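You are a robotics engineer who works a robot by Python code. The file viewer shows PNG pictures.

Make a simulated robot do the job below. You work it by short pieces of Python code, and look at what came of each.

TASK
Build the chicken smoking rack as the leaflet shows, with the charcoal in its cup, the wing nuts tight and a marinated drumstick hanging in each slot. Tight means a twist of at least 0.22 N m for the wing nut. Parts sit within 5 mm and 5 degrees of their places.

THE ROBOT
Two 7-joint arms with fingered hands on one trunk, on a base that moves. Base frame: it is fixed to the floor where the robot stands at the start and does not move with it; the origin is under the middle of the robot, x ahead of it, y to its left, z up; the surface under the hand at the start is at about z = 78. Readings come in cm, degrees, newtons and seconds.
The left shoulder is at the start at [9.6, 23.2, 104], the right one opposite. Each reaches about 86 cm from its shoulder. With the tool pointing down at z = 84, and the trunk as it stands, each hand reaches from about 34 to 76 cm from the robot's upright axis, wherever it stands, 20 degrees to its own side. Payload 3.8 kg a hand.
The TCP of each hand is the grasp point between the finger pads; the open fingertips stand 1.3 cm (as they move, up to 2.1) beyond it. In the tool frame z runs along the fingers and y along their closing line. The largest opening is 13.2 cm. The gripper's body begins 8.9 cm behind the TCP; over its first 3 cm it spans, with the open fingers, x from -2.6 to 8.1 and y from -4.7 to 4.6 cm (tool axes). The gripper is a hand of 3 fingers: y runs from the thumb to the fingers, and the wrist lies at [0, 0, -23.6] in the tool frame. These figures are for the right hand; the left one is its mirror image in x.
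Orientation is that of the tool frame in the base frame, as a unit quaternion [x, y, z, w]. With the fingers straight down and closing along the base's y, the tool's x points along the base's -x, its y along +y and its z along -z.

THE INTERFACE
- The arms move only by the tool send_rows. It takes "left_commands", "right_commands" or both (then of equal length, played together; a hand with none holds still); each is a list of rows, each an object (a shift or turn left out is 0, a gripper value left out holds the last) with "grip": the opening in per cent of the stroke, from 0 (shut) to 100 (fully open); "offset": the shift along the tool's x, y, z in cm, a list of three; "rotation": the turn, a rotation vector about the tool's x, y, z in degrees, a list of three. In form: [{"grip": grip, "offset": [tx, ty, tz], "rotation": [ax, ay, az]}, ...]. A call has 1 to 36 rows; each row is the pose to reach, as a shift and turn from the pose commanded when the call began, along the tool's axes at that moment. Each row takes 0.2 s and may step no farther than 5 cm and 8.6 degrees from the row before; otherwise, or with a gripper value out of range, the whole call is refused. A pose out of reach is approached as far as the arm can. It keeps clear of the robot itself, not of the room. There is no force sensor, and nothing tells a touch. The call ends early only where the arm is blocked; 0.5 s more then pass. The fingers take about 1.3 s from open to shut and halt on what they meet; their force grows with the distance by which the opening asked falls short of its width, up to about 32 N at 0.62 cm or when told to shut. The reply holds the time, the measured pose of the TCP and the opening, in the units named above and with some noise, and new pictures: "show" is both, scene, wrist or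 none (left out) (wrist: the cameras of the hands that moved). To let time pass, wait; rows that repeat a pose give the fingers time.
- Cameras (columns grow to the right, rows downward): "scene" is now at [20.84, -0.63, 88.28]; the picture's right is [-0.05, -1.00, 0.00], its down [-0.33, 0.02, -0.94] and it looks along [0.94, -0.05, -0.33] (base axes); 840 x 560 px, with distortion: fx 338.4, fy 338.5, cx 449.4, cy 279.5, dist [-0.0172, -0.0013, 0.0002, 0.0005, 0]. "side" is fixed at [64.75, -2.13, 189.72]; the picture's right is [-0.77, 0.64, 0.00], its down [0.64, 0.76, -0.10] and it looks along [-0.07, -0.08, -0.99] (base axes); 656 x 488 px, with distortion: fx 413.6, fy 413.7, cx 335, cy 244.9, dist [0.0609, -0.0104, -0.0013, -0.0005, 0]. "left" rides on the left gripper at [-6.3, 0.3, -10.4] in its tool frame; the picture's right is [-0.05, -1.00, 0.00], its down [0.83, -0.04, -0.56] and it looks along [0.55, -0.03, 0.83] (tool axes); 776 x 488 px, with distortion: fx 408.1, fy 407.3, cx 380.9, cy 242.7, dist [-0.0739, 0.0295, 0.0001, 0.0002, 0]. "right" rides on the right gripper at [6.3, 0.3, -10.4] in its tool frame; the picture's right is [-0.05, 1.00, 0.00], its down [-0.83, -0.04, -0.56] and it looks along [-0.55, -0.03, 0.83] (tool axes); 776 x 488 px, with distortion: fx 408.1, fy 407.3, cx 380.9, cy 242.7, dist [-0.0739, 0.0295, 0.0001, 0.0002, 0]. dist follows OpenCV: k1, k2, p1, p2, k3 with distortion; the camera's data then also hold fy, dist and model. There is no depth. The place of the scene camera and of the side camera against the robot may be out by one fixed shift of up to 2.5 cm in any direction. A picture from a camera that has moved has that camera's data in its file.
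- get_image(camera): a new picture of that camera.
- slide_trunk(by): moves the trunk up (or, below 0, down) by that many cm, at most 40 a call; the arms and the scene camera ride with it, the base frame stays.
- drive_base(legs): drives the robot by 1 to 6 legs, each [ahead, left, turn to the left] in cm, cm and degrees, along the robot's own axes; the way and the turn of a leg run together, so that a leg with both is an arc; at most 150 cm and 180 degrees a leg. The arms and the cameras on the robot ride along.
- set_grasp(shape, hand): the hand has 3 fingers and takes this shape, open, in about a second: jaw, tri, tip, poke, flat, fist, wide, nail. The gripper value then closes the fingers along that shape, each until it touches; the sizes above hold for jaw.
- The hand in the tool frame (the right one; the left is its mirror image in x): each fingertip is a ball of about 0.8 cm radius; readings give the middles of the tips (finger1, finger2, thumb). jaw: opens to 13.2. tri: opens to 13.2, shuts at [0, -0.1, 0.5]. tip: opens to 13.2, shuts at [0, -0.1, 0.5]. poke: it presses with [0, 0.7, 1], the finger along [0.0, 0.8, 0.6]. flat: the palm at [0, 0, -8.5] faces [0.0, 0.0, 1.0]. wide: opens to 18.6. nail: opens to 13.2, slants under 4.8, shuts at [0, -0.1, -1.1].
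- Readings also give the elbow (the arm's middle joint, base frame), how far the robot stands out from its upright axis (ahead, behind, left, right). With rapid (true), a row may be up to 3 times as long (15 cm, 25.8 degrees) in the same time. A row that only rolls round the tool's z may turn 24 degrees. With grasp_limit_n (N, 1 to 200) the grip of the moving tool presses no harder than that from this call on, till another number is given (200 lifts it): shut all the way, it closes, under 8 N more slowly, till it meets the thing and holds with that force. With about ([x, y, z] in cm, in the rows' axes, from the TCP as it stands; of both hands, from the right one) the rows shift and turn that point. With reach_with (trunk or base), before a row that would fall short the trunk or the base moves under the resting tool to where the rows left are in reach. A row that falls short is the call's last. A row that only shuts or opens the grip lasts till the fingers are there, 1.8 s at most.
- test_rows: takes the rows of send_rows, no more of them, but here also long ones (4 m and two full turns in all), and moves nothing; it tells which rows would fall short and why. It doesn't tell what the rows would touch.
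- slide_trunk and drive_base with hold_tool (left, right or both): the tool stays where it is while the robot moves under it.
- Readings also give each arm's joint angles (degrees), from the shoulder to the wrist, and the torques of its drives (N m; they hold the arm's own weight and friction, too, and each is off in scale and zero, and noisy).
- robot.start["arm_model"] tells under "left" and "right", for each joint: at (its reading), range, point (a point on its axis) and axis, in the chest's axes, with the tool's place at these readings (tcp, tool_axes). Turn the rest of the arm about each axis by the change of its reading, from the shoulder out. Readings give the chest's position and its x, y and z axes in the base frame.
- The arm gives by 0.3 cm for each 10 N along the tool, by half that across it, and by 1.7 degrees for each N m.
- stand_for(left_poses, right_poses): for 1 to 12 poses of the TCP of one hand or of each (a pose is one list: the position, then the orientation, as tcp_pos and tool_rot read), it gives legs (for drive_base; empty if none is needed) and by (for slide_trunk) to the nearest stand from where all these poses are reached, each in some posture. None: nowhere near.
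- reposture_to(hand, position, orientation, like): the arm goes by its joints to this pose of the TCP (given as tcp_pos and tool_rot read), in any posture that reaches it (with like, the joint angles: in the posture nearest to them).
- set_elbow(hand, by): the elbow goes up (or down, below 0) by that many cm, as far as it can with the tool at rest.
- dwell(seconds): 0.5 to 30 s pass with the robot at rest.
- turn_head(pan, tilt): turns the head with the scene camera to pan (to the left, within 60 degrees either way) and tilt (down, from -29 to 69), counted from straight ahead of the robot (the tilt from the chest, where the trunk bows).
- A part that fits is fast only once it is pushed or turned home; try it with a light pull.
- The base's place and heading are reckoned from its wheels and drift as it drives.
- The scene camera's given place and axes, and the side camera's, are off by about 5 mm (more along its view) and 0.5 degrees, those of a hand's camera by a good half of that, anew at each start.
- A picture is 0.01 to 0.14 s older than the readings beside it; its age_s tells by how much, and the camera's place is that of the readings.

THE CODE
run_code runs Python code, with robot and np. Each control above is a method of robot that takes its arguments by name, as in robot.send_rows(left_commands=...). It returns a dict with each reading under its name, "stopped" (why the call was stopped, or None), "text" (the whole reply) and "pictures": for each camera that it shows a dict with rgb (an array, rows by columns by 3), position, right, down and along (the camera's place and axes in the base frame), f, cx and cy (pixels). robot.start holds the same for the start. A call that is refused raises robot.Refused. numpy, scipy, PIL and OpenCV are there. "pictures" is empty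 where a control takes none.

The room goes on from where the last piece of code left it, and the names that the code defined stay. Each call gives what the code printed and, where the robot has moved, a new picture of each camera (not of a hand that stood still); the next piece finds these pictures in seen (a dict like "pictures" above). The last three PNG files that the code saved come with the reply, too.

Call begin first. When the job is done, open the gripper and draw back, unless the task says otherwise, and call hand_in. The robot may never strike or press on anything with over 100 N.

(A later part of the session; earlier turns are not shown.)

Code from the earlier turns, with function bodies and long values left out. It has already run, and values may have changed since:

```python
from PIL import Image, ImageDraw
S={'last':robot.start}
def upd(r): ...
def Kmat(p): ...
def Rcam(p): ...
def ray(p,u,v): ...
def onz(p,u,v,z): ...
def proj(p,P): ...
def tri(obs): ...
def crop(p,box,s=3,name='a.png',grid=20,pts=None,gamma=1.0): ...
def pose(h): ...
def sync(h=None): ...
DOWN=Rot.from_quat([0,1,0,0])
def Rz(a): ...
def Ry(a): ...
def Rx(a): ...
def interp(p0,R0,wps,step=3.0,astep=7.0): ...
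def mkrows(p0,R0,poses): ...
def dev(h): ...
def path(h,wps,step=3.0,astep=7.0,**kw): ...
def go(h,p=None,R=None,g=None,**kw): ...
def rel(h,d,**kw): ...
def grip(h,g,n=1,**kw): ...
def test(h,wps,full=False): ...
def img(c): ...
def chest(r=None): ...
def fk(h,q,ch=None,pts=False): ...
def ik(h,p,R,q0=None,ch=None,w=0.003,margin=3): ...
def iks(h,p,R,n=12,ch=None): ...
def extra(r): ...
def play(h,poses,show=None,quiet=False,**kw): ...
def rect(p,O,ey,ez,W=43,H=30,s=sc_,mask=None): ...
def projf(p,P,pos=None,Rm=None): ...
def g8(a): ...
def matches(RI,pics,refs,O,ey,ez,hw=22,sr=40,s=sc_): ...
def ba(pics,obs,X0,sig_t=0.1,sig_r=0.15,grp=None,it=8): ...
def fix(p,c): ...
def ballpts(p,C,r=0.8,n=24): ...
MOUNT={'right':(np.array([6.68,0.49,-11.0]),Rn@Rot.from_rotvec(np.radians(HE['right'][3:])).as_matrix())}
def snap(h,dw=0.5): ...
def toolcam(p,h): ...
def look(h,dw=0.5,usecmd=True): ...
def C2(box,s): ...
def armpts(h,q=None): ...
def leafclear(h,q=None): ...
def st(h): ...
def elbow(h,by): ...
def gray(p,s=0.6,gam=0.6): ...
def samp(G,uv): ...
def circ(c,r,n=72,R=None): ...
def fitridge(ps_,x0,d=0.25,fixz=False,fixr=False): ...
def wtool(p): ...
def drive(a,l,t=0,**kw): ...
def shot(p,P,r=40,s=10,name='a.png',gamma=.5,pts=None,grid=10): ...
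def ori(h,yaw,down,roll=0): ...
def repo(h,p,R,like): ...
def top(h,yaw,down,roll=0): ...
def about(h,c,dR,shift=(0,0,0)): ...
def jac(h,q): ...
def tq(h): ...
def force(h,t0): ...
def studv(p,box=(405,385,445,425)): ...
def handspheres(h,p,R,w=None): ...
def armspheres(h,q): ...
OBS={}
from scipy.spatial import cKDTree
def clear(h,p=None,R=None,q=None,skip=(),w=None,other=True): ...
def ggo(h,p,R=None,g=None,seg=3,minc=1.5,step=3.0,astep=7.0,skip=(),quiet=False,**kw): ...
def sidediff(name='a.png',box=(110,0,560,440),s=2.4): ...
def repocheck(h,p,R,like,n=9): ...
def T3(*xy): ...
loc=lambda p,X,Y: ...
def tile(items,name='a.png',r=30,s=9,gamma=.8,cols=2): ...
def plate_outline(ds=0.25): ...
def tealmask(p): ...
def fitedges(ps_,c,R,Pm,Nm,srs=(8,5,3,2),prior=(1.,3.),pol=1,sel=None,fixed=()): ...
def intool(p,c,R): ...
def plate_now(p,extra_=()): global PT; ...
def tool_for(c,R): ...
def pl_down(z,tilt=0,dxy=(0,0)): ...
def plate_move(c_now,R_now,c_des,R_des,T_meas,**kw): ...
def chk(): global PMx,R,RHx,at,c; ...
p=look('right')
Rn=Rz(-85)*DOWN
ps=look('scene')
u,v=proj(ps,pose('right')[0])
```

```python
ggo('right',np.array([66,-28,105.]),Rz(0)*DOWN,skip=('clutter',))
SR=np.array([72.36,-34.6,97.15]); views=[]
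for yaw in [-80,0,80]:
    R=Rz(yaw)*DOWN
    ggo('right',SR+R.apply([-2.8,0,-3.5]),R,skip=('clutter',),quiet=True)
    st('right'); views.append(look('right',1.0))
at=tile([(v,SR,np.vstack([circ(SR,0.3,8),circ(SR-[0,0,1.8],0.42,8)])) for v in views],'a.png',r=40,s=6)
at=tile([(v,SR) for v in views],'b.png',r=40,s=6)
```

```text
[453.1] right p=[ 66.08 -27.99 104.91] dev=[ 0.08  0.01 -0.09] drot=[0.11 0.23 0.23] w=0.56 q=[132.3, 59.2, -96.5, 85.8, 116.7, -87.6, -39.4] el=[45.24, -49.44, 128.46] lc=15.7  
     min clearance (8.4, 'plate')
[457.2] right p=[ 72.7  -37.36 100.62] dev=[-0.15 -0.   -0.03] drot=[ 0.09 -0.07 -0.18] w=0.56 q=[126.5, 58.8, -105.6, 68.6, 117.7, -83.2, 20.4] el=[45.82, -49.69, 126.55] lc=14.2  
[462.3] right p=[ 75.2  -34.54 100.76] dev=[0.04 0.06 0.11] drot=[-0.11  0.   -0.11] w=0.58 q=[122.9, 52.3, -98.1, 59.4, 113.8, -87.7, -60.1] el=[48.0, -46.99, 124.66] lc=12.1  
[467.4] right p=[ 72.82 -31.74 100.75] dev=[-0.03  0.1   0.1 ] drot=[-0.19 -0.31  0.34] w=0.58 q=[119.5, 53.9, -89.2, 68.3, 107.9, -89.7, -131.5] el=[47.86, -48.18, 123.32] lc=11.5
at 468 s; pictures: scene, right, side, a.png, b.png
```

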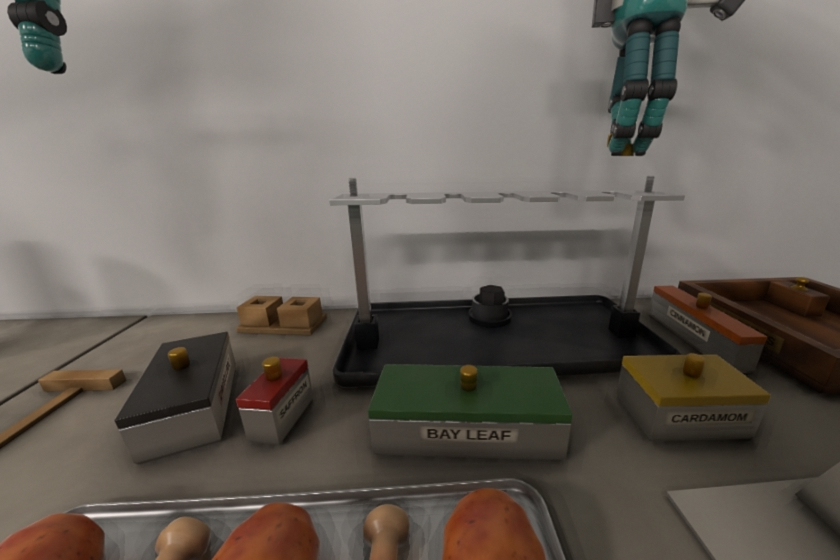

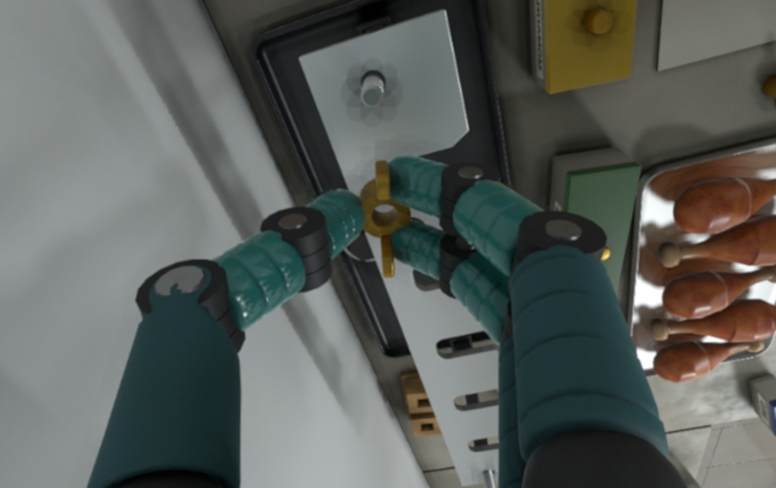

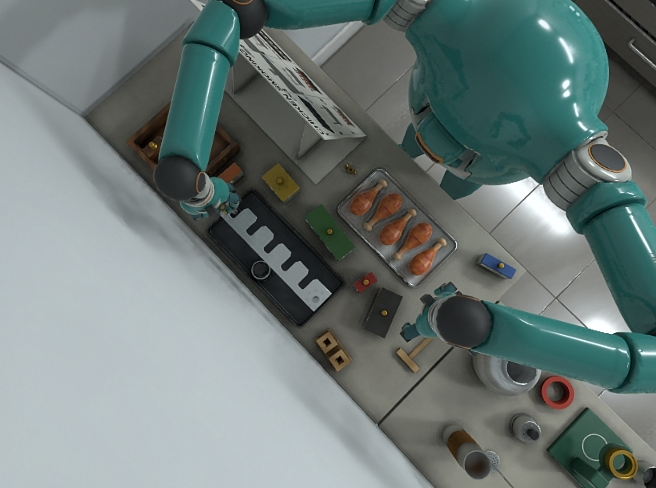

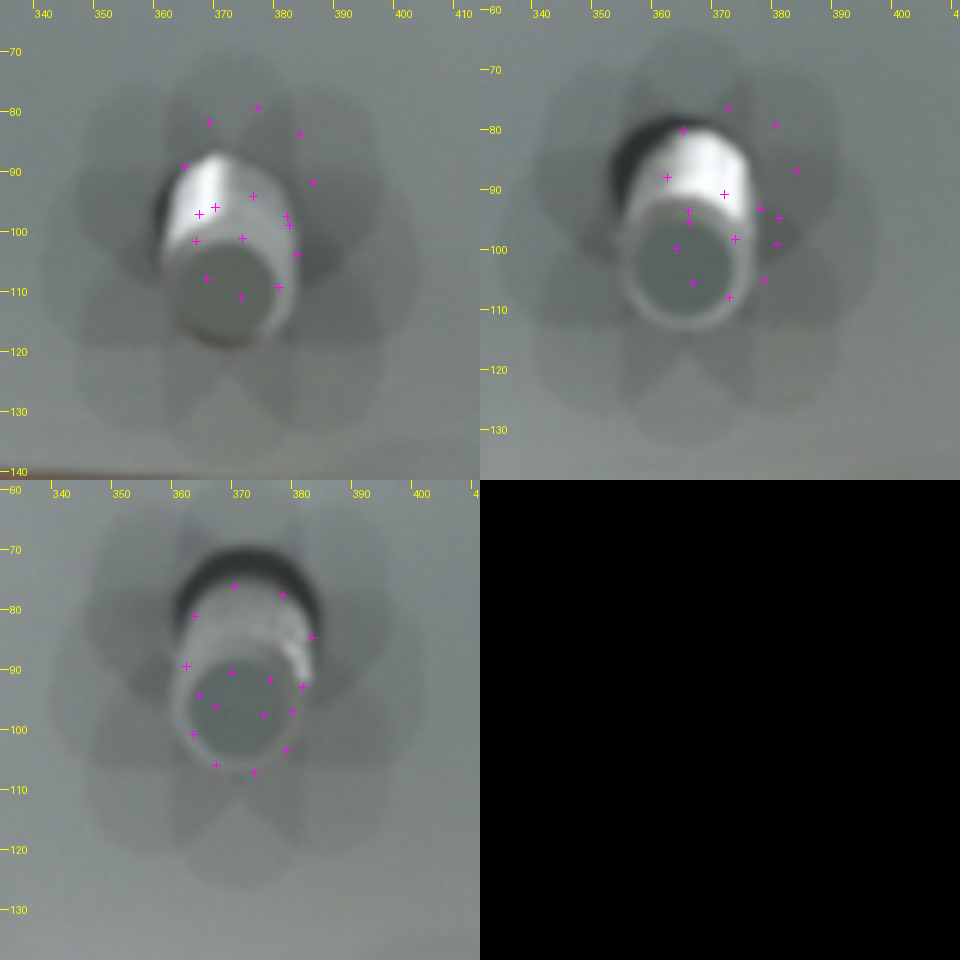

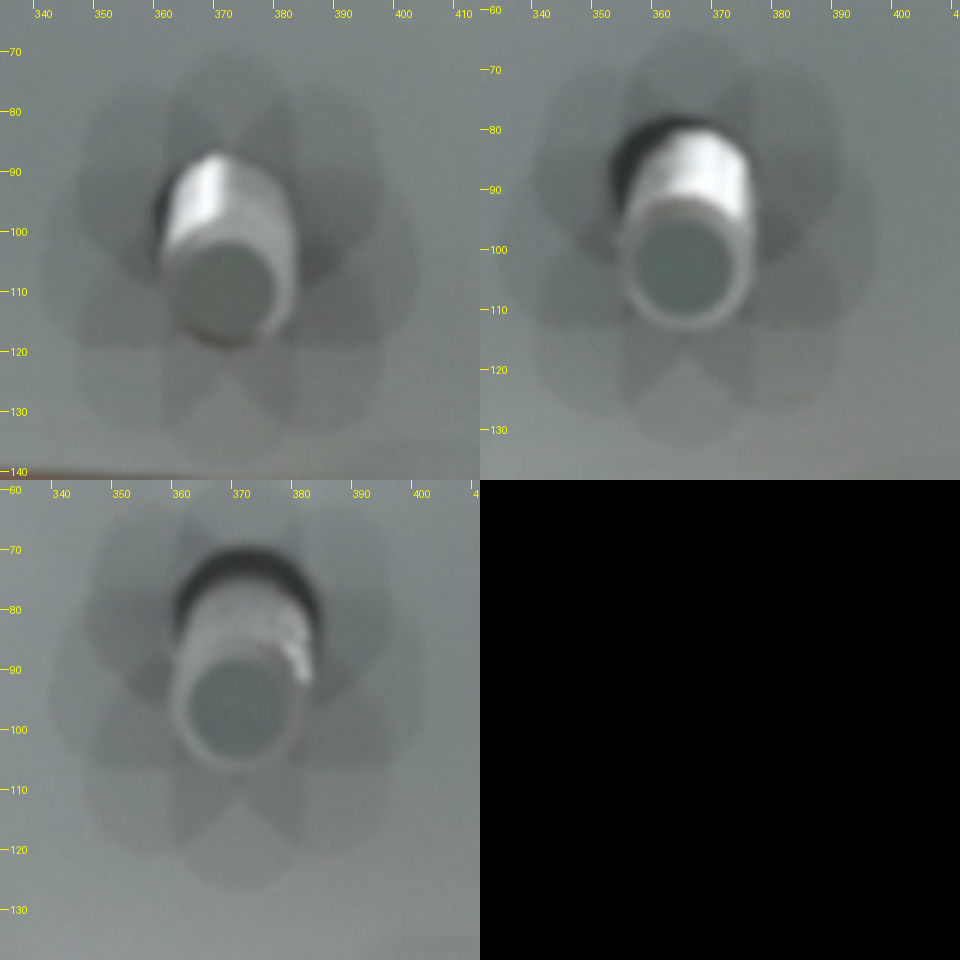

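```python
obs=[at(227,290),at(685,268),at(238,708)]
X,e=tri(obs); print(X,e,[onz(*o,97.15).round(2) for o in obs])
tc=toolcam(views[2],'right'); print(MOUNT['right'][0])
for z in [0.2,0.3,0.4]: print(onz(tc,383.4,215.2,z))
p=views[2]
NT=onz(tc,383.4,215.2,0.3)
crop(p,(340,150,430,290),7,'a.png',gamma=0.7,pts=projf(tc,np.vstack([circ(NT,0.86,16),circ(NT,0.42,12),circ(NT+[0,0,1.2],0.86,16),circ(NT+[0,0,1.2],0.42,12)])))
```

```text
[ 72.32 -34.79  97.58] [0.07, 0.06, 0.02] [array([ 72.27, -34.86,  97.15]), array([ 72.48, -34.86,  97.15]), array([ 72.37, -34.69,  97.15])]
[  6.65   0.47 -11.16]
[0.05 0.27 0.2 ]
[-0.01  0.27  0.3 ]
[-0.07  0.26  0.4 ]
at 468 s; pictures: a.png
```

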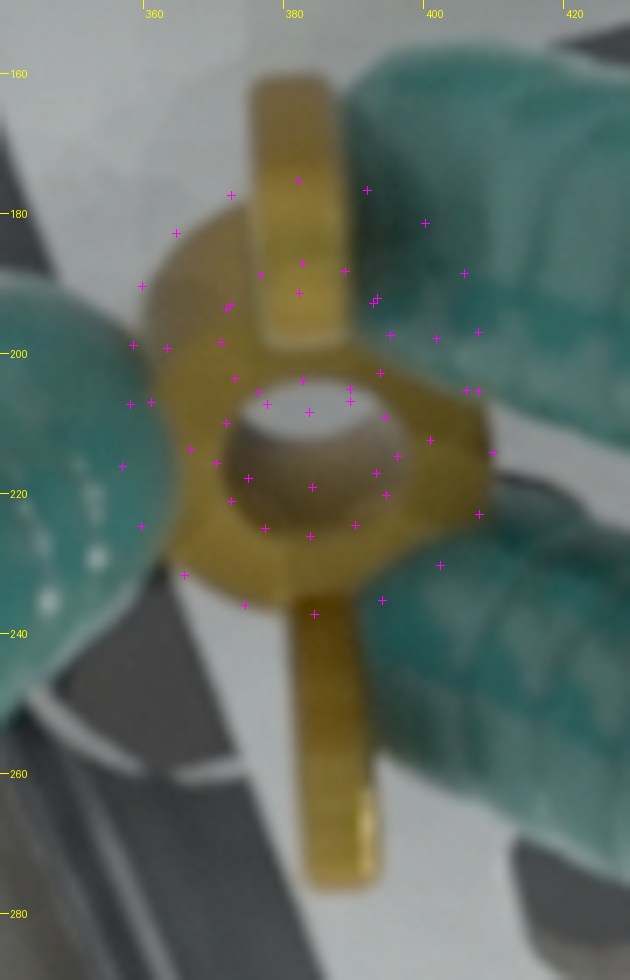

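```python
SR=np.array([72.35,-34.80,97.25]); NB=np.array([0.02,0.31,1.45])
def nutpose(S_,yaw,hz,NB_=None):
    R=Rz(yaw)*DOWN; return np.array(S_)+[0,0,hz]-R.apply(NB if NB_ is None else NB_),R
vs=[]
ggo('right',*nutpose(SR,80,2.0),skip=('clutter','postR','plate'))
for yaw in [0,90]:
    ggo('right',*nutpose(SR,yaw,0.9),skip=('clutter','postR','plate'))
    v=look('right',1.0); vs.append(v); print(v['tool'][0]+v['tool'][1].apply(NB))
ims=[np.array(crop(v,(335,115,435,255),5,'tmp_.jpg',gamma=0.7,pts=projf(toolcam(v,'right'),circ(NB+[0,0,0.9+1.85],0.4,12)))) for v in vs]
Image.fromarray(np.hstack(ims)).save('a.png')
ps=look('scene'); crop(ps,(610,130,690,220),9,'b.png')
```

```text
[469.0] right p=[ 72.69 -34.74 100.61] dev=[ 0.03  0.09 -0.09] drot=[-0.1  -0.24  0.02] w=0.58 q=[117.8, 56.8, -89.5, 68.8, 107.7, -89.3, -134.2] el=[46.99, -49.83, 123.57] lc=11.9  
     min clearance (6.0, 'wall')
[473.3] right p=[ 72.4  -35.07  99.68] dev=[0.03 0.04 0.08] drot=[ 0.    0.11 -0.23] w=0.58 q=[123.0, 57.9, -98.6, 70.8, 113.1, -84.9, -54.8] el=[46.54, -49.83, 125.32] lc=12.8  
     min clearance (5.6, 'wall')
[ 72.32 -34.68  98.11]
[479.2] right p=[ 72.66 -34.68  99.62] dev=[0.   0.1  0.02] drot=[-0.08  0.24 -0.16] w=0.58 q=[119.0, 57.4, -91.4, 70.0, 108.7, -88.1, -143.7] el=[47.18, -50.21, 123.24] lc=11.5  
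     min clearance (5.6, 'wall')
[ 72.28 -34.78  98.17]
at 481 s; pictures: scene, right, side, a.png, b.png
```

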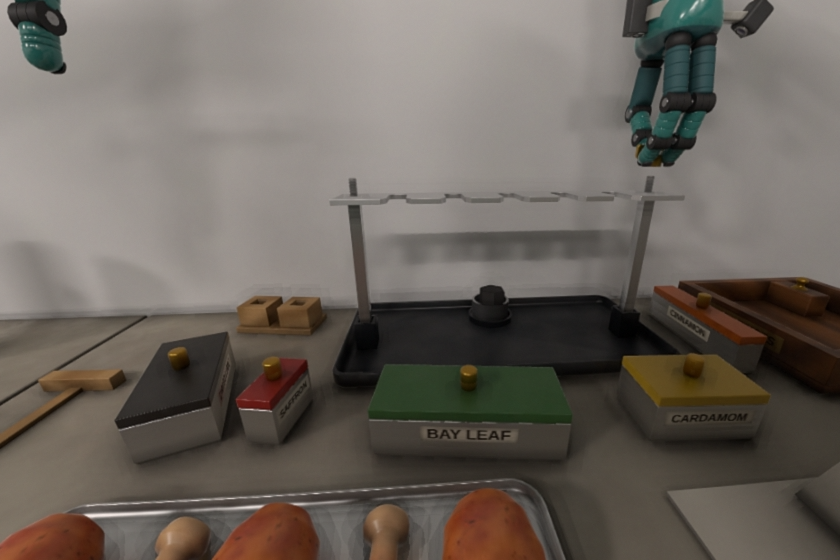

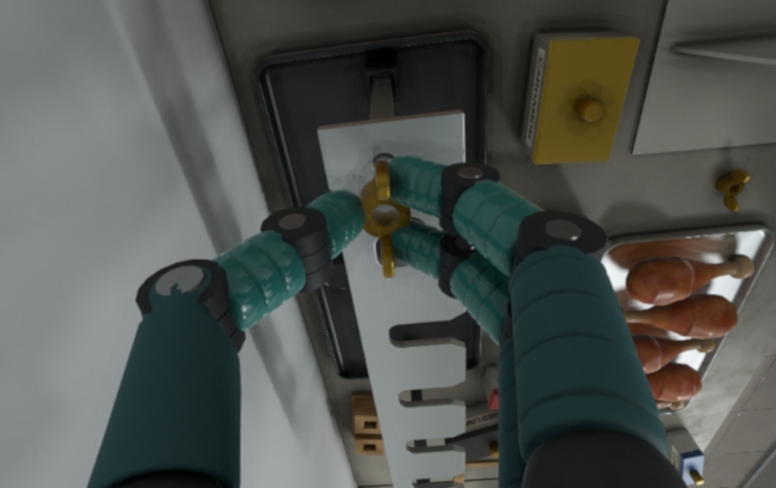

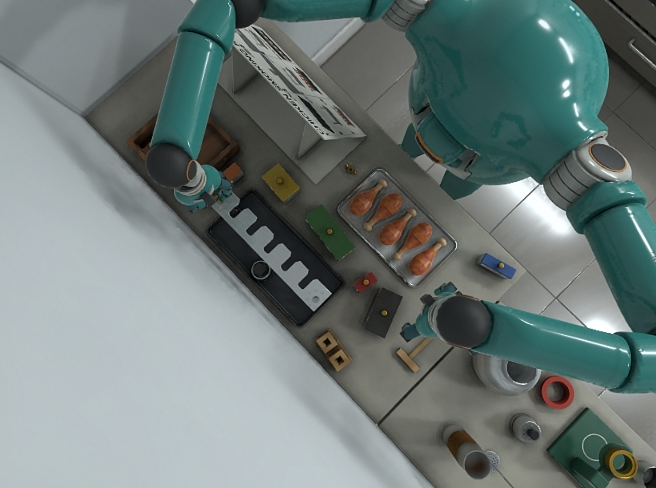

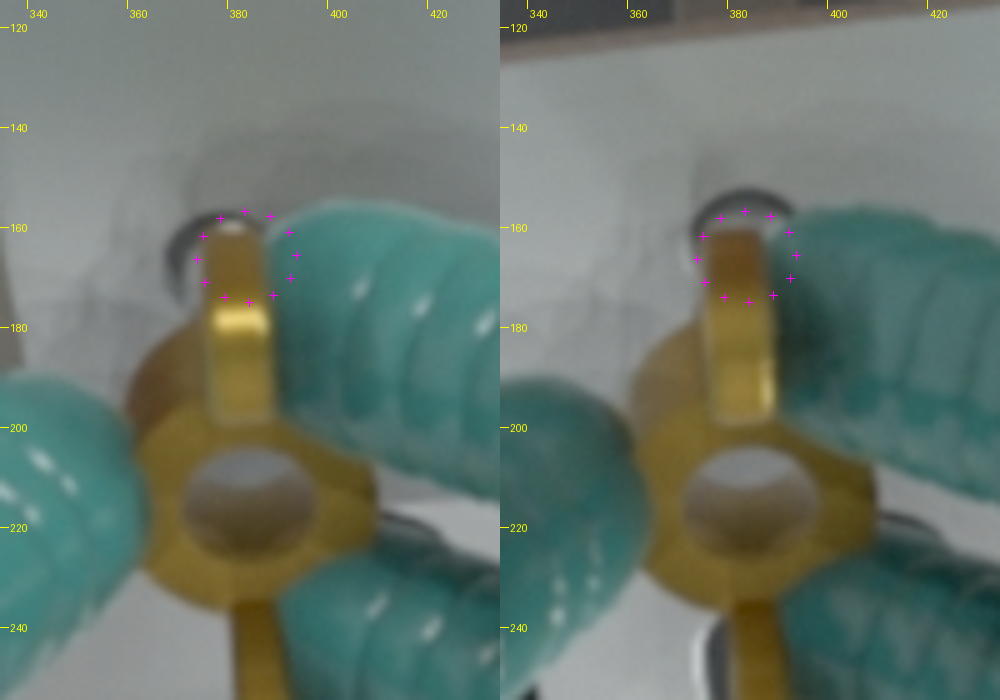

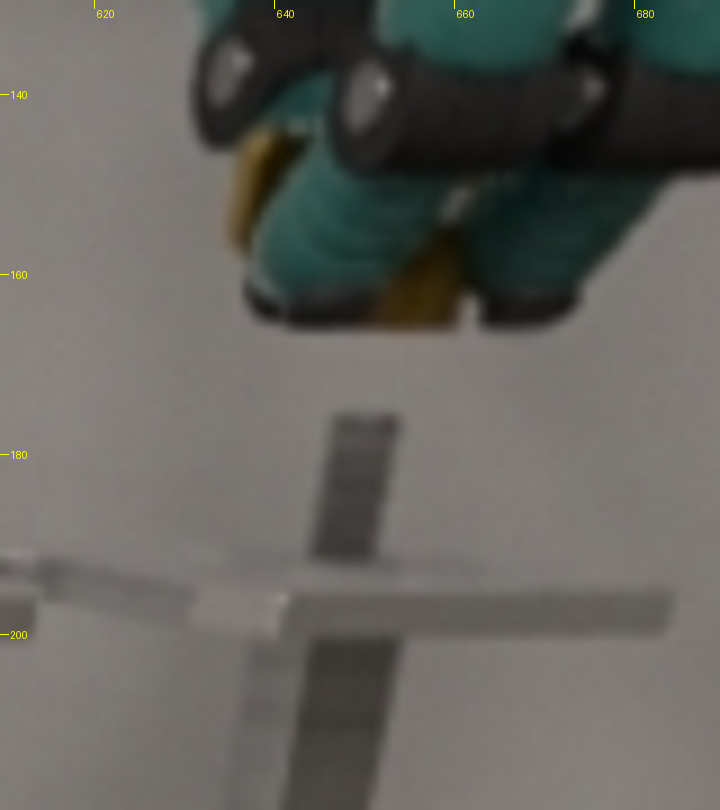

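```python
SR=np.array([72.33,-34.83,97.13])
def tqm(h,n=3):
    T=[]
    for i in range(n):
        upd(robot.dwell(seconds=0.5)); T.append(tq(h))
    return np.mean(T,0)
go('right',*nutpose(SR,90,0.6)); go('right',*nutpose(SR,90,0.3)); t0=tqm('right')
for hz in [0.1,-0.05,-0.2,-0.35]:
    go('right',*nutpose(SR,90,hz)); t=tqm('right',2); print(hz,'F',force('right',t0).round(1),(t-t0).round(2))
    if force('right',t0)[2]<-5: break
v=look('right')
crop(v,(335,115,435,285),5,'a.png',gamma=0.7)
ps=look('scene'); crop(ps,(610,130,690,220),9,'b.png')
```

```text
[481.4] right p=[ 72.49 -34.73  99.19] dev=[-0.15  0.08  0.01] drot=[-0.16  0.   -0.16] w=0.58 q=[118.4, 57.5, -91.4, 70.5, 108.4, -87.4, -143.5] el=[46.91, -49.62, 123.0] lc=11.6  
[482.1] right p=[ 72.71 -34.76  98.85] dev=[ 0.07  0.05 -0.03] drot=[-0.16  0.   -0.16] w=0.59 q=[118.1, 57.4, -91.4, 70.4, 108.2, -87.1, -143.6] el=[46.88, -49.88, 122.95] lc=11.4  
[484.1] right p=[ 72.65 -34.85  98.59] dev=[ 0.01 -0.04 -0.09] drot=[-0.16  0.   -0.16] w=0.59 q=[118.0, 57.4, -91.4, 70.5, 108.1, -87.0, -143.5] el=[47.08, -50.09, 123.04] lc=11.4  
0.1 F [-0. -0.  0.] [-0.04 -0.1  -0.    0.    0.    0.    0.01]
[485.6] right p=[ 72.76 -34.77  98.54] dev=[0.12 0.04 0.01] drot=[-0.16  0.   -0.16] w=0.58 q=[117.7, 57.4, -91.4, 70.6, 108.0, -86.8, -143.5] el=[46.99, -50.28, 122.8] lc=11.3  
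-0.05 F [-0.1  0.1 -0. ] [-0.1  -0.08  0.04  0.03  0.   -0.    0.  ]
[487.1] right p=[ 72.68 -34.79  98.47] dev=[0.04 0.02 0.09] drot=[-0.16  0.   -0.16] w=0.58 q=[117.6, 57.4, -91.4, 70.6, 108.0, -86.7, -143.4] el=[47.1, -50.46, 122.87] lc=11.2  
-0.2 F [ 0.1  0.1 -0.2] [-0.11 -0.11  0.01  0.01  0.    0.   -0.01]
[488.6] right p=[ 72.76 -34.82  98.25] dev=[ 0.12 -0.01  0.02] drot=[-0.16  0.   -0.16] w=0.58 q=[117.5, 57.4, -91.4, 70.7, 107.9, -86.6, -143.4] el=[47.1, -50.46, 122.87] lc=11.2  
-0.35 F [-0.1  0.  -0.1] [-0.08 -0.06  0.    0.04  0.    0.   -0.02]
at 491 s; pictures: scene, right, side, a.png, b.png
```

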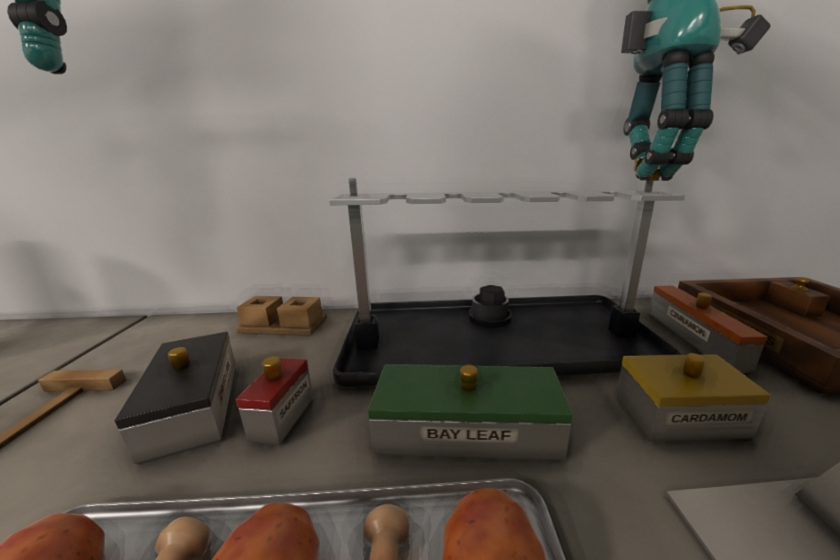

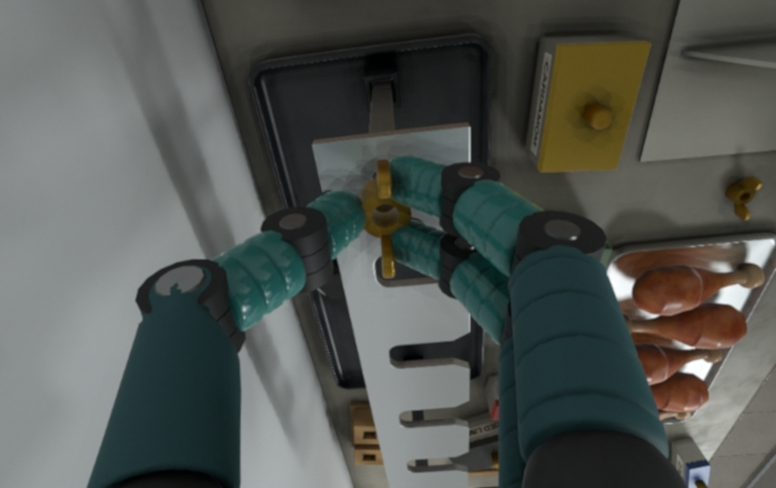

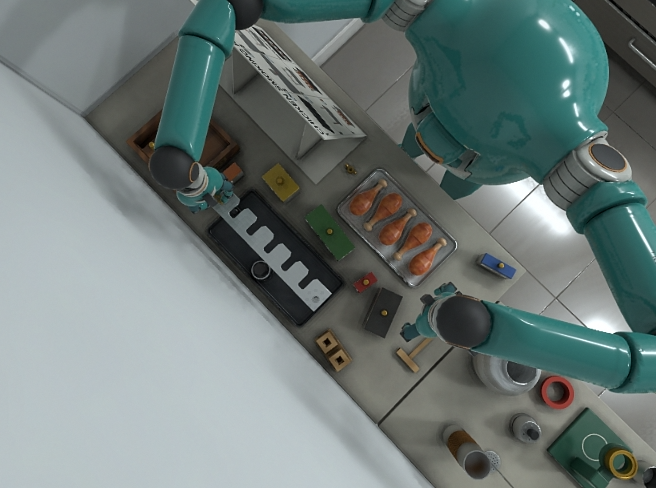

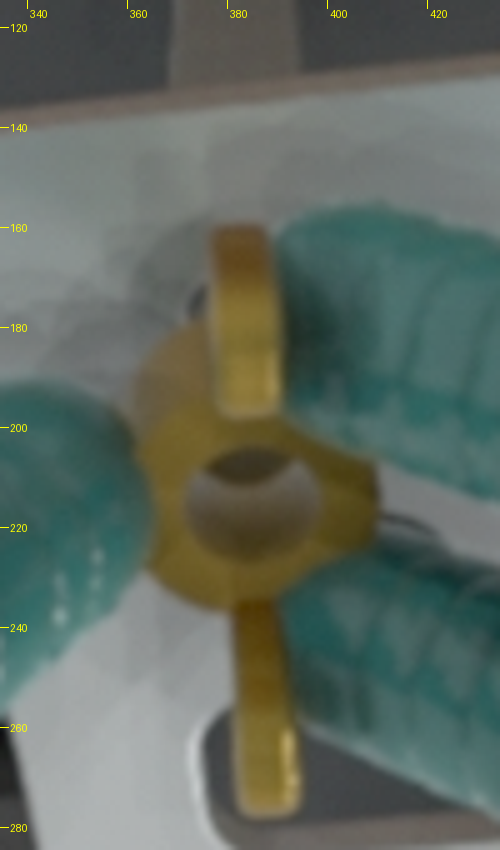

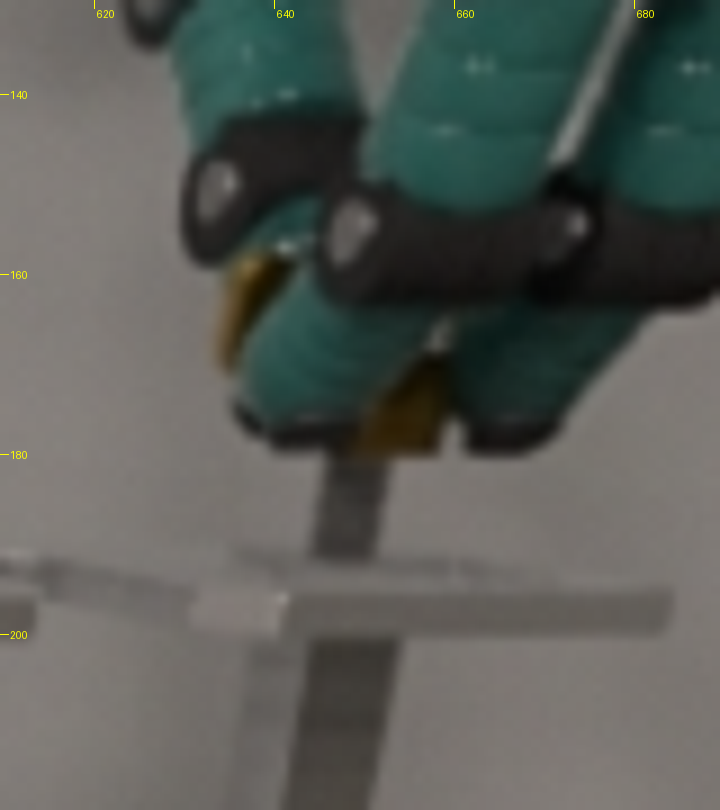

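```python
for hz in [-0.45,-0.55,-0.65,-0.75,-0.85]:
    go('right',*nutpose(SR,90,hz)); t=tqm('right',2); F=force('right',t0); print(hz,'F',F.round(1),(t-t0).round(2))
    if F[2]<-2.5: break
v=look('right')
crop(v,(335,115,435,285),5,'a.png',gamma=0.7)
ps=look('scene'); crop(ps,(610,130,690,220),9,'b.png')
```

```text
[491.0] right p=[ 72.7  -34.75  98.15] dev=[0.06 0.06 0.02] drot=[-0.16  0.   -0.16] w=0.6 q=[117.4, 57.4, -91.4, 70.7, 107.8, -86.5, -143.4] el=[47.18, -50.31, 122.71] lc=11.1  
-0.45 F [-0.   0.1 -0.1] [-0.08 -0.08  0.06  0.06 -0.   -0.    0.  ]
[492.5] right p=[ 72.69 -34.8   97.99] dev=[ 0.05  0.01 -0.04] drot=[ 0.    0.   -0.16] w=0.6 q=[117.3, 57.4, -91.4, 70.8, 107.8, -86.4, -143.4] el=[47.18, -50.31, 122.71] lc=11.1  
-0.55 F [-0.1 -0.   0.1] [-0.03 -0.04  0.01  0.05 -0.01  0.    0.01]
[494.0] right p=[ 72.65 -34.94  97.91] dev=[ 0.01 -0.13 -0.02] drot=[ 0.    0.   -0.16] w=0.59 q=[117.2, 57.4, -91.3, 70.8, 107.7, -86.2, -143.3] el=[47.18, -50.13, 122.65] lc=11.1  
-0.65 F [-0.1  0.  -0. ] [-0.03 -0.08 -0.    0.03 -0.01  0.    0.  ]
[495.5] right p=[ 72.61 -34.88  97.77] dev=[-0.03 -0.07 -0.06] drot=[ 0.    0.   -0.16] w=0.58 q=[117.1, 57.4, -91.3, 70.9, 107.7, -86.1, -143.3] el=[47.18, -50.13, 122.65] lc=11.0  
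-0.75 F [-0.  0.  0.] [-0.02 -0.06  0.05  0.06 -0.    0.    0.01]
[497.0] right p=[ 72.74 -34.84  97.6 ] dev=[ 0.1  -0.03 -0.13] drot=[ 0.    0.   -0.16] w=0.58 q=[117.0, 57.4, -91.3, 70.9, 107.6, -86.0, -143.3] el=[47.08, -50.3, 122.42] lc=11.0  
-0.85 F [-0.1 -0.   0.1] [ 0.02 -0.08  0.04  0.08 -0.    0.    0.  ]
at 499 s; pictures: scene, right, side, a.png, b.png
```

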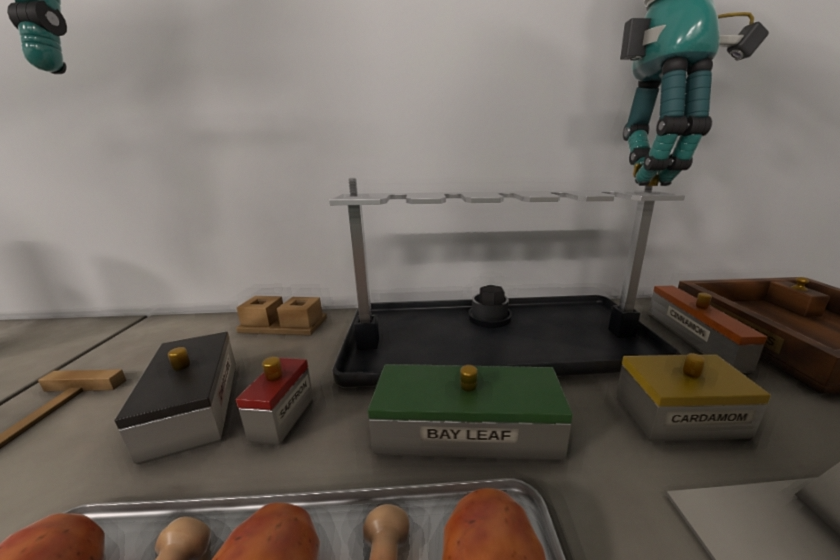

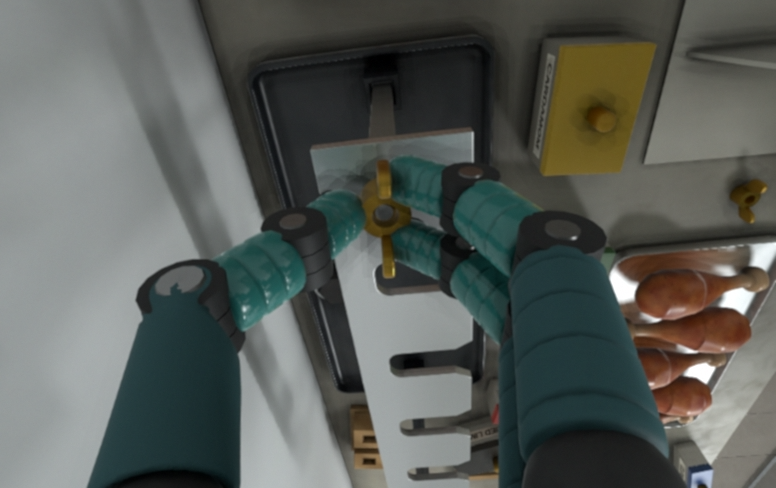

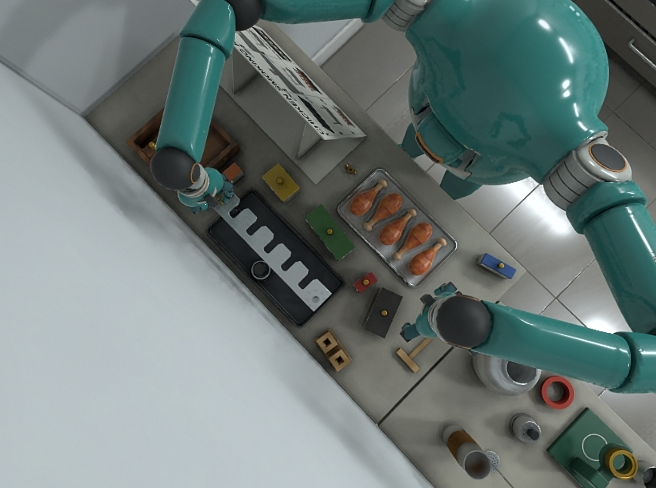

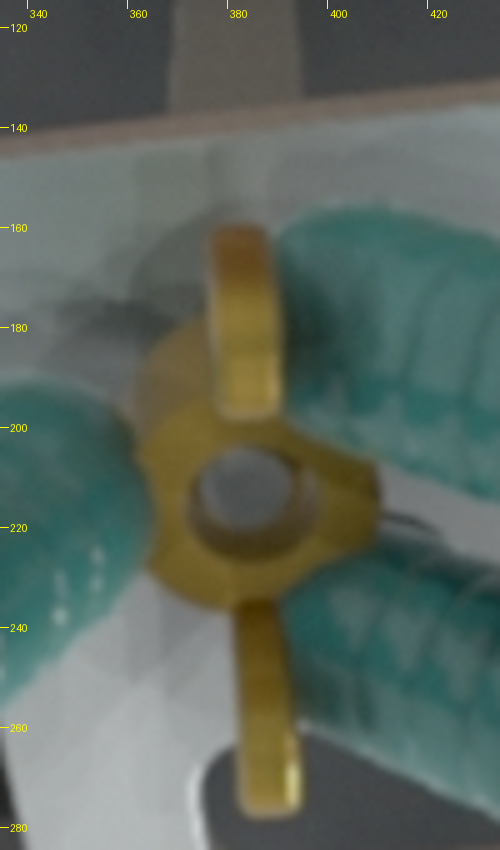

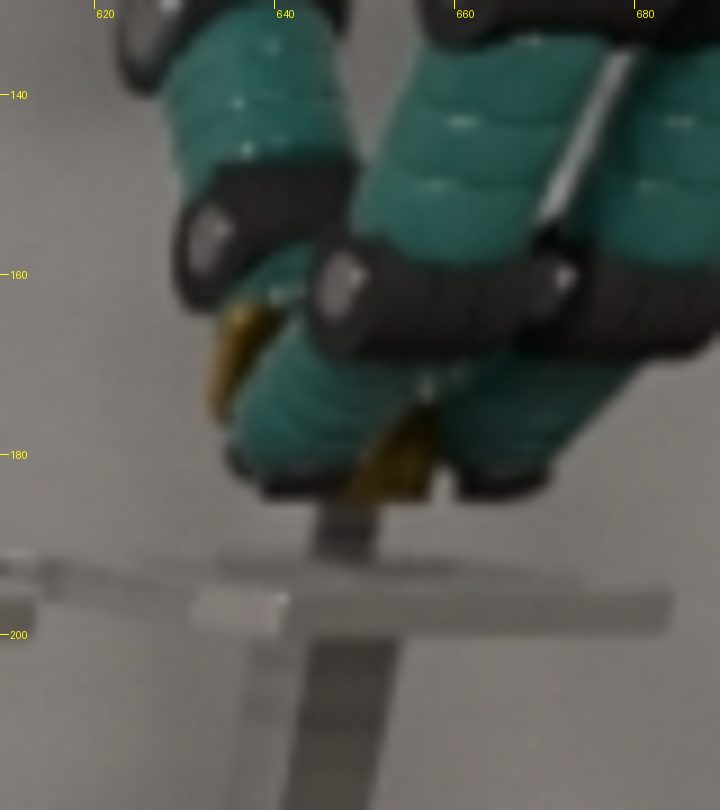

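```python
for hz in np.arange(-0.95,-1.9,-0.1):
    go('right',*nutpose(SR,90,hz),quiet=True); t=tqm('right',2); F=force('right',t0); print(round(hz,2),pose('right')[0],'F',F.round(1),(t-t0).round(2))
    if F[2]<-2.0: break
v=look('right')
crop(v,(335,115,435,285),5,'a.png',gamma=0.7)
ps=look('scene'); crop(ps,(610,130,690,220),9,'b.png')
```

```text
-0.95 [ 72.76 -34.84  97.63] F [-0.1  0.1  0. ] [ 0.01 -0.09  0.05  0.05  0.   -0.   -0.01]
-1.05 [ 72.68 -34.81  97.42] F [-0.   0.2  0.4] [ 0.25 -0.2   0.2   0.04  0.    0.05  0.  ]
-1.15 [ 72.68 -34.81  97.42] F [-0.1  0.   0.4] [ 0.17  0.16  0.21  0.03  0.    0.06 -0.01]
-1.25 [ 72.78 -34.76  97.29] F [-0.4 -0.2 -2.7] [-1.77 -0.12 -0.64  0.51  0.04  0.06 -0.01]
at 506 s; pictures: scene, side, a.png, b.png
```

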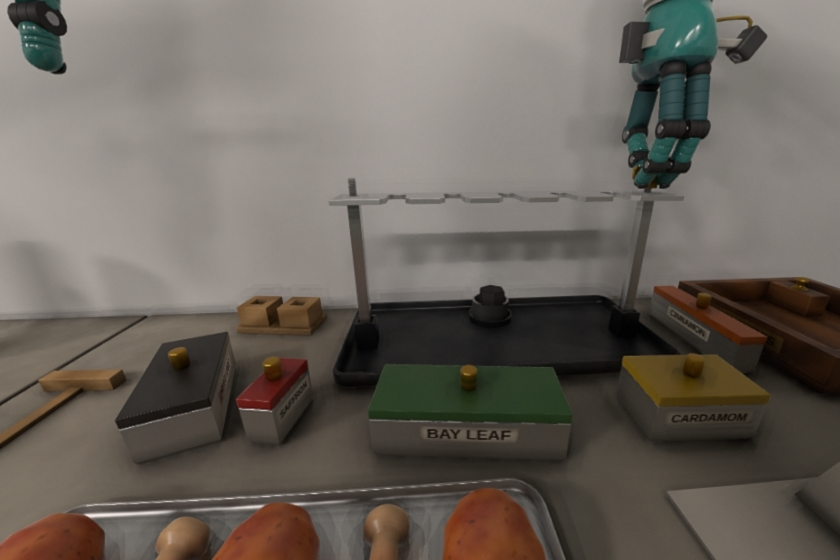

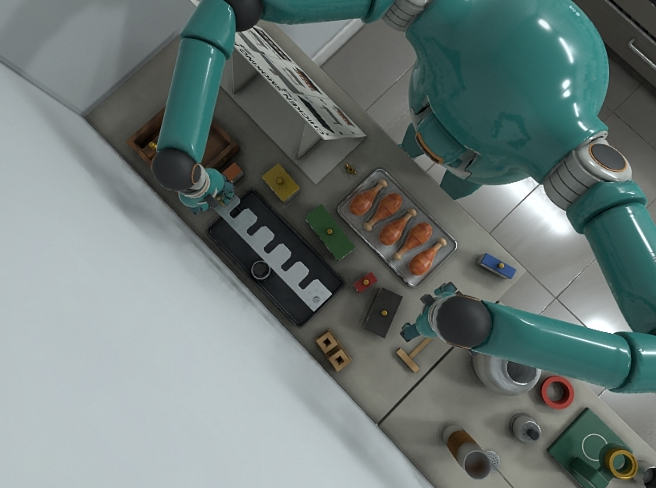

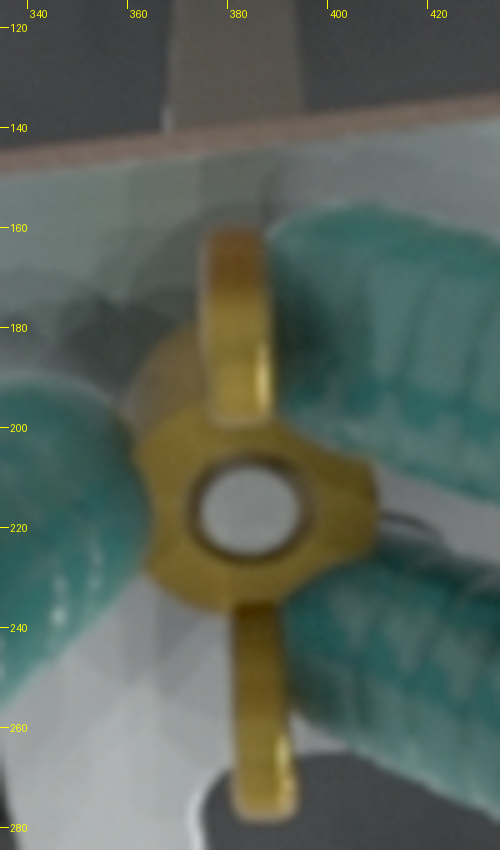

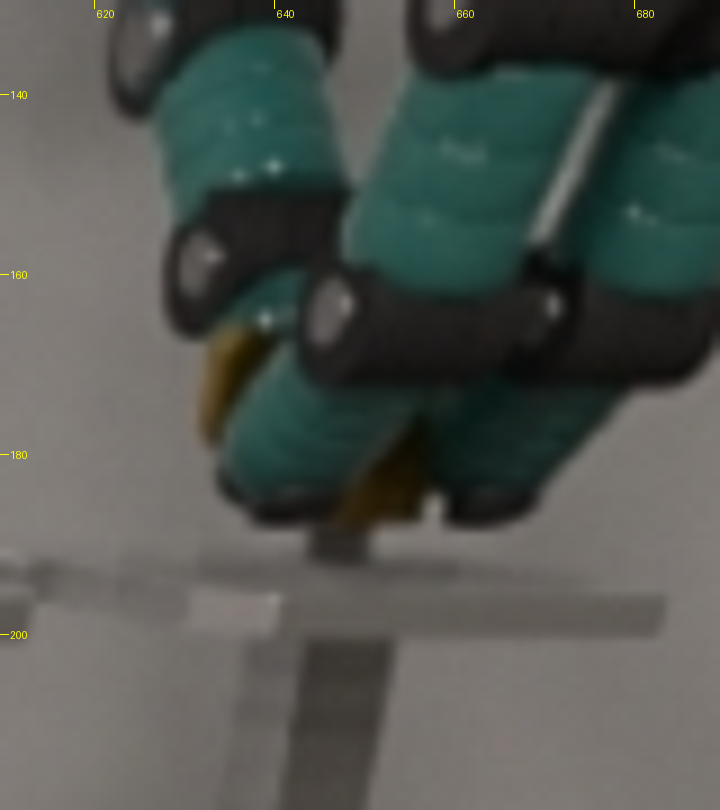

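```python
print(onz(toolcam(v,'right'),384.3,216.3,0.25), v['tool'][0]+v['tool'][1].apply(NB))
def turn(h,S_,y0,y1,hz0,hz1,NB_=None,dy=6):
    n=int(np.ceil(abs(y1-y0)/dy)); ps_=[]
    for i in range(1,n+1):
        P,R=nutpose(S_,y0+(y1-y0)*i/n,hz0+(hz1-hz0)*i/n,NB_); ps_.append((P,R,None))
    return play(h,ps_,quiet=True)
hz=-1.25
for k in range(6):
    turn('right',SR,90-30*k,60-30*k,hz,hz-0.012); hz-=0.012
    t=tq('right'); F=force('right',t0); d=dev('right'); print(60-30*k,round(hz,2),pose('right')[0],'F',F.round(1),(t-t0).round(2),d)
    if abs(t[6]-t0[6])>0.3: break
v=look('right')
crop(v,(335,115,435,285),5,'a.png',gamma=0.7)
ps=look('scene'); crop(ps,(610,130,690,220),9,'b.png')
```

```text
[-0.02  0.29  0.25] [ 72.37 -34.72  95.93]
60 -1.26 [ 72.51 -34.92  97.38] F [-0.7  0.1 -2.3] [-1.36 -0.25 -0.67  0.65  0.13  0.13  0.06] (array([-0.1 ,  0.05,  0.06]), array([0.  , 0.  , 0.26]))
30 -1.27 [ 72.49 -35.03  97.3 ] F [ 1.6  1.1 -4.2] [-1.93 -1.24 -0.5  -0.13  0.05  0.08 -0.01] (array([-0.01,  0.06, -0.01]), array([0.11, 0.03, 0.13]))
0 -1.29 [ 72.35 -35.08  97.32] F [ 1.   0.1 -3.9] [-2.17 -0.45 -0.6   0.02  0.07  0.12 -0.01] (array([0.  , 0.06, 0.03]), array([ 0.23, -0.23, -0.23]))
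-30 -1.3 [ 72.28 -35.14  97.31] F [ 0.7 -0.6 -3.5] [-1.9  -0.14 -1.09  0.05 -0.08  0.05  0.07] (array([ 0.09, -0.03,  0.03]), array([-0.09, -0.33,  0.09]))
-60 -1.31 [ 72.19 -34.91  97.1 ] F [ 1.9  0.1 -0.5] [ 0.29 -0.62 -0.35 -1.01 -0.18 -0.21 -0.02] (array([ 0.12,  0.09, -0.17]), array([-0.06, -0.1 , -0.26]))
-90 -1.32 [ 72.1  -34.71  97.23] F [ 1.8 -0.3  1.5] [ 1.24 -0.02  0.04 -1.12 -0.14  0.01  0.06] (array([ 0.08,  0.14, -0.03]), array([-0.08, -0.08, -0.  ]))
at 515 s; pictures: scene, right, side, a.png, b.png
```

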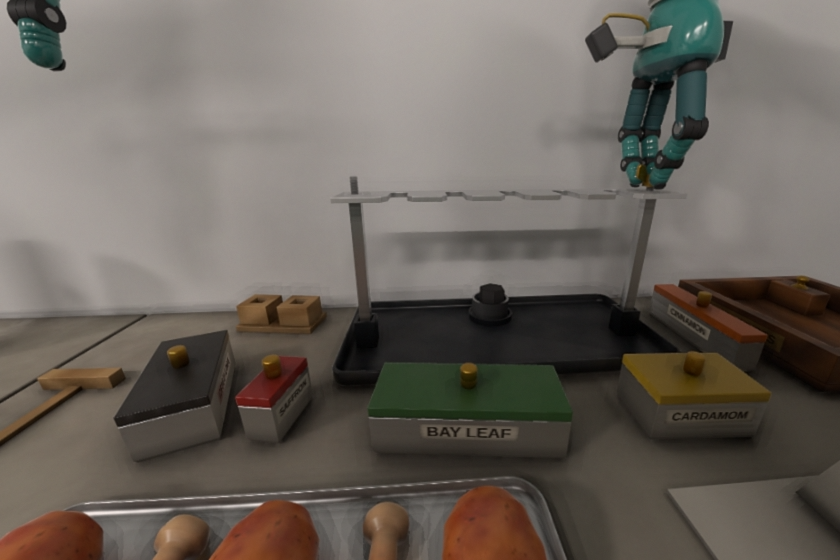

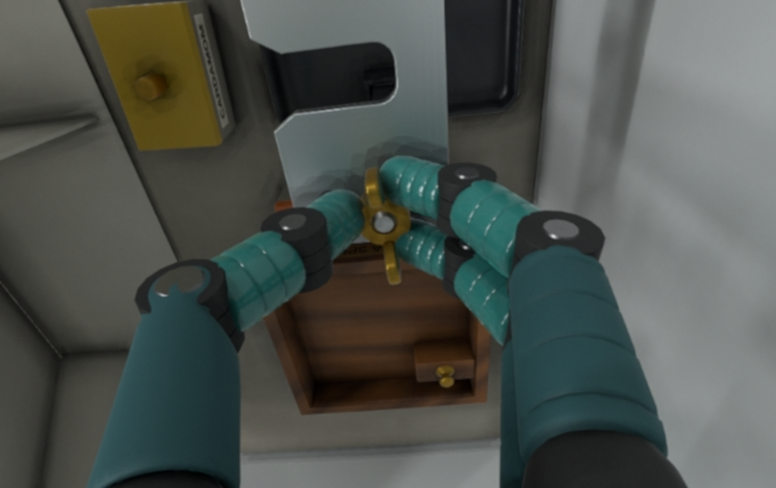

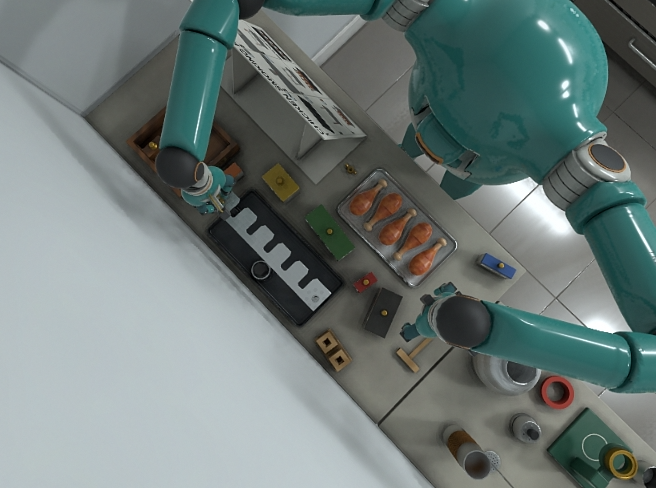

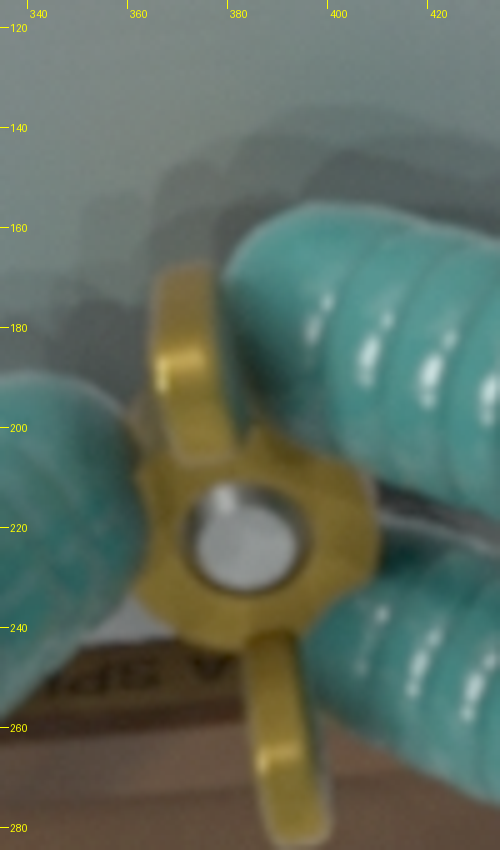

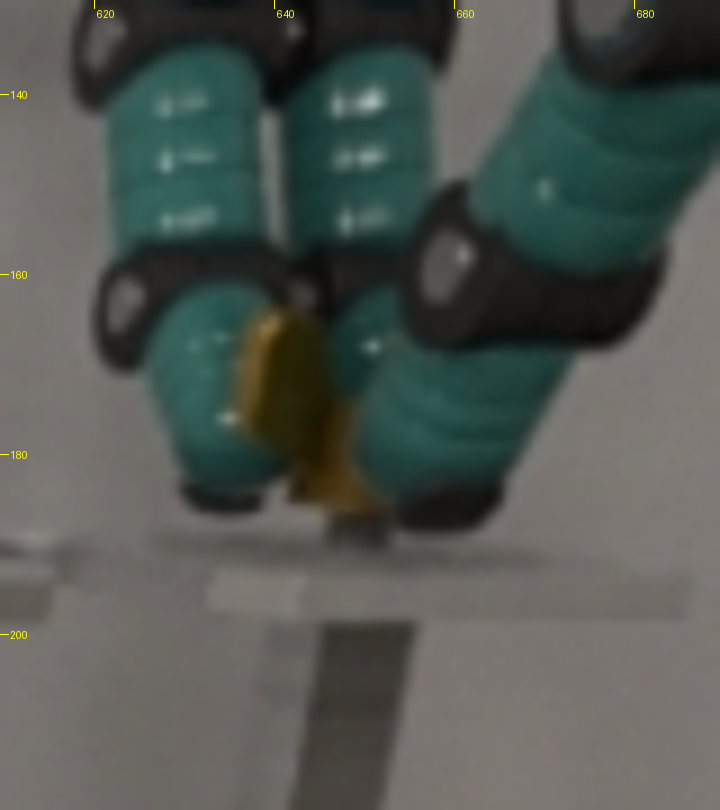

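```python
grip('right',42)
va=look('right')
turn('right',SR,-90,98,hz,hz,dy=12)
vb=look('right',1.0)
ims=[np.array(crop(v,(335,135,435,295),5,'tmp_.jpg',gamma=0.7)) for v in [va,vb]]
Image.fromarray(np.hstack(ims)).save('a.png')
ps=look('scene'); crop(ps,(610,130,690,220),9,'b.png')
print(va['tool'][0],vb['tool'][0]); t0=tqm('right'); print(t0)
```

```text
[516.6] right p=[ 71.98 -34.85  97.36] dev=[-0.04  0.    0.1 ] drot=[0.   0.   0.16] w=5.45 q=[126.0, 57.5, -107.5, 73.7, 117.3, -78.1, 34.8] el=[46.38, -49.24, 125.66] lc=13.6  
[ 71.98 -34.85  97.37] [ 72.57 -34.79  97.17]
[18.63  4.27  5.51 -1.01 -0.    0.01 -0.02]
at 524 s; pictures: scene, right, side, a.png, b.png
```

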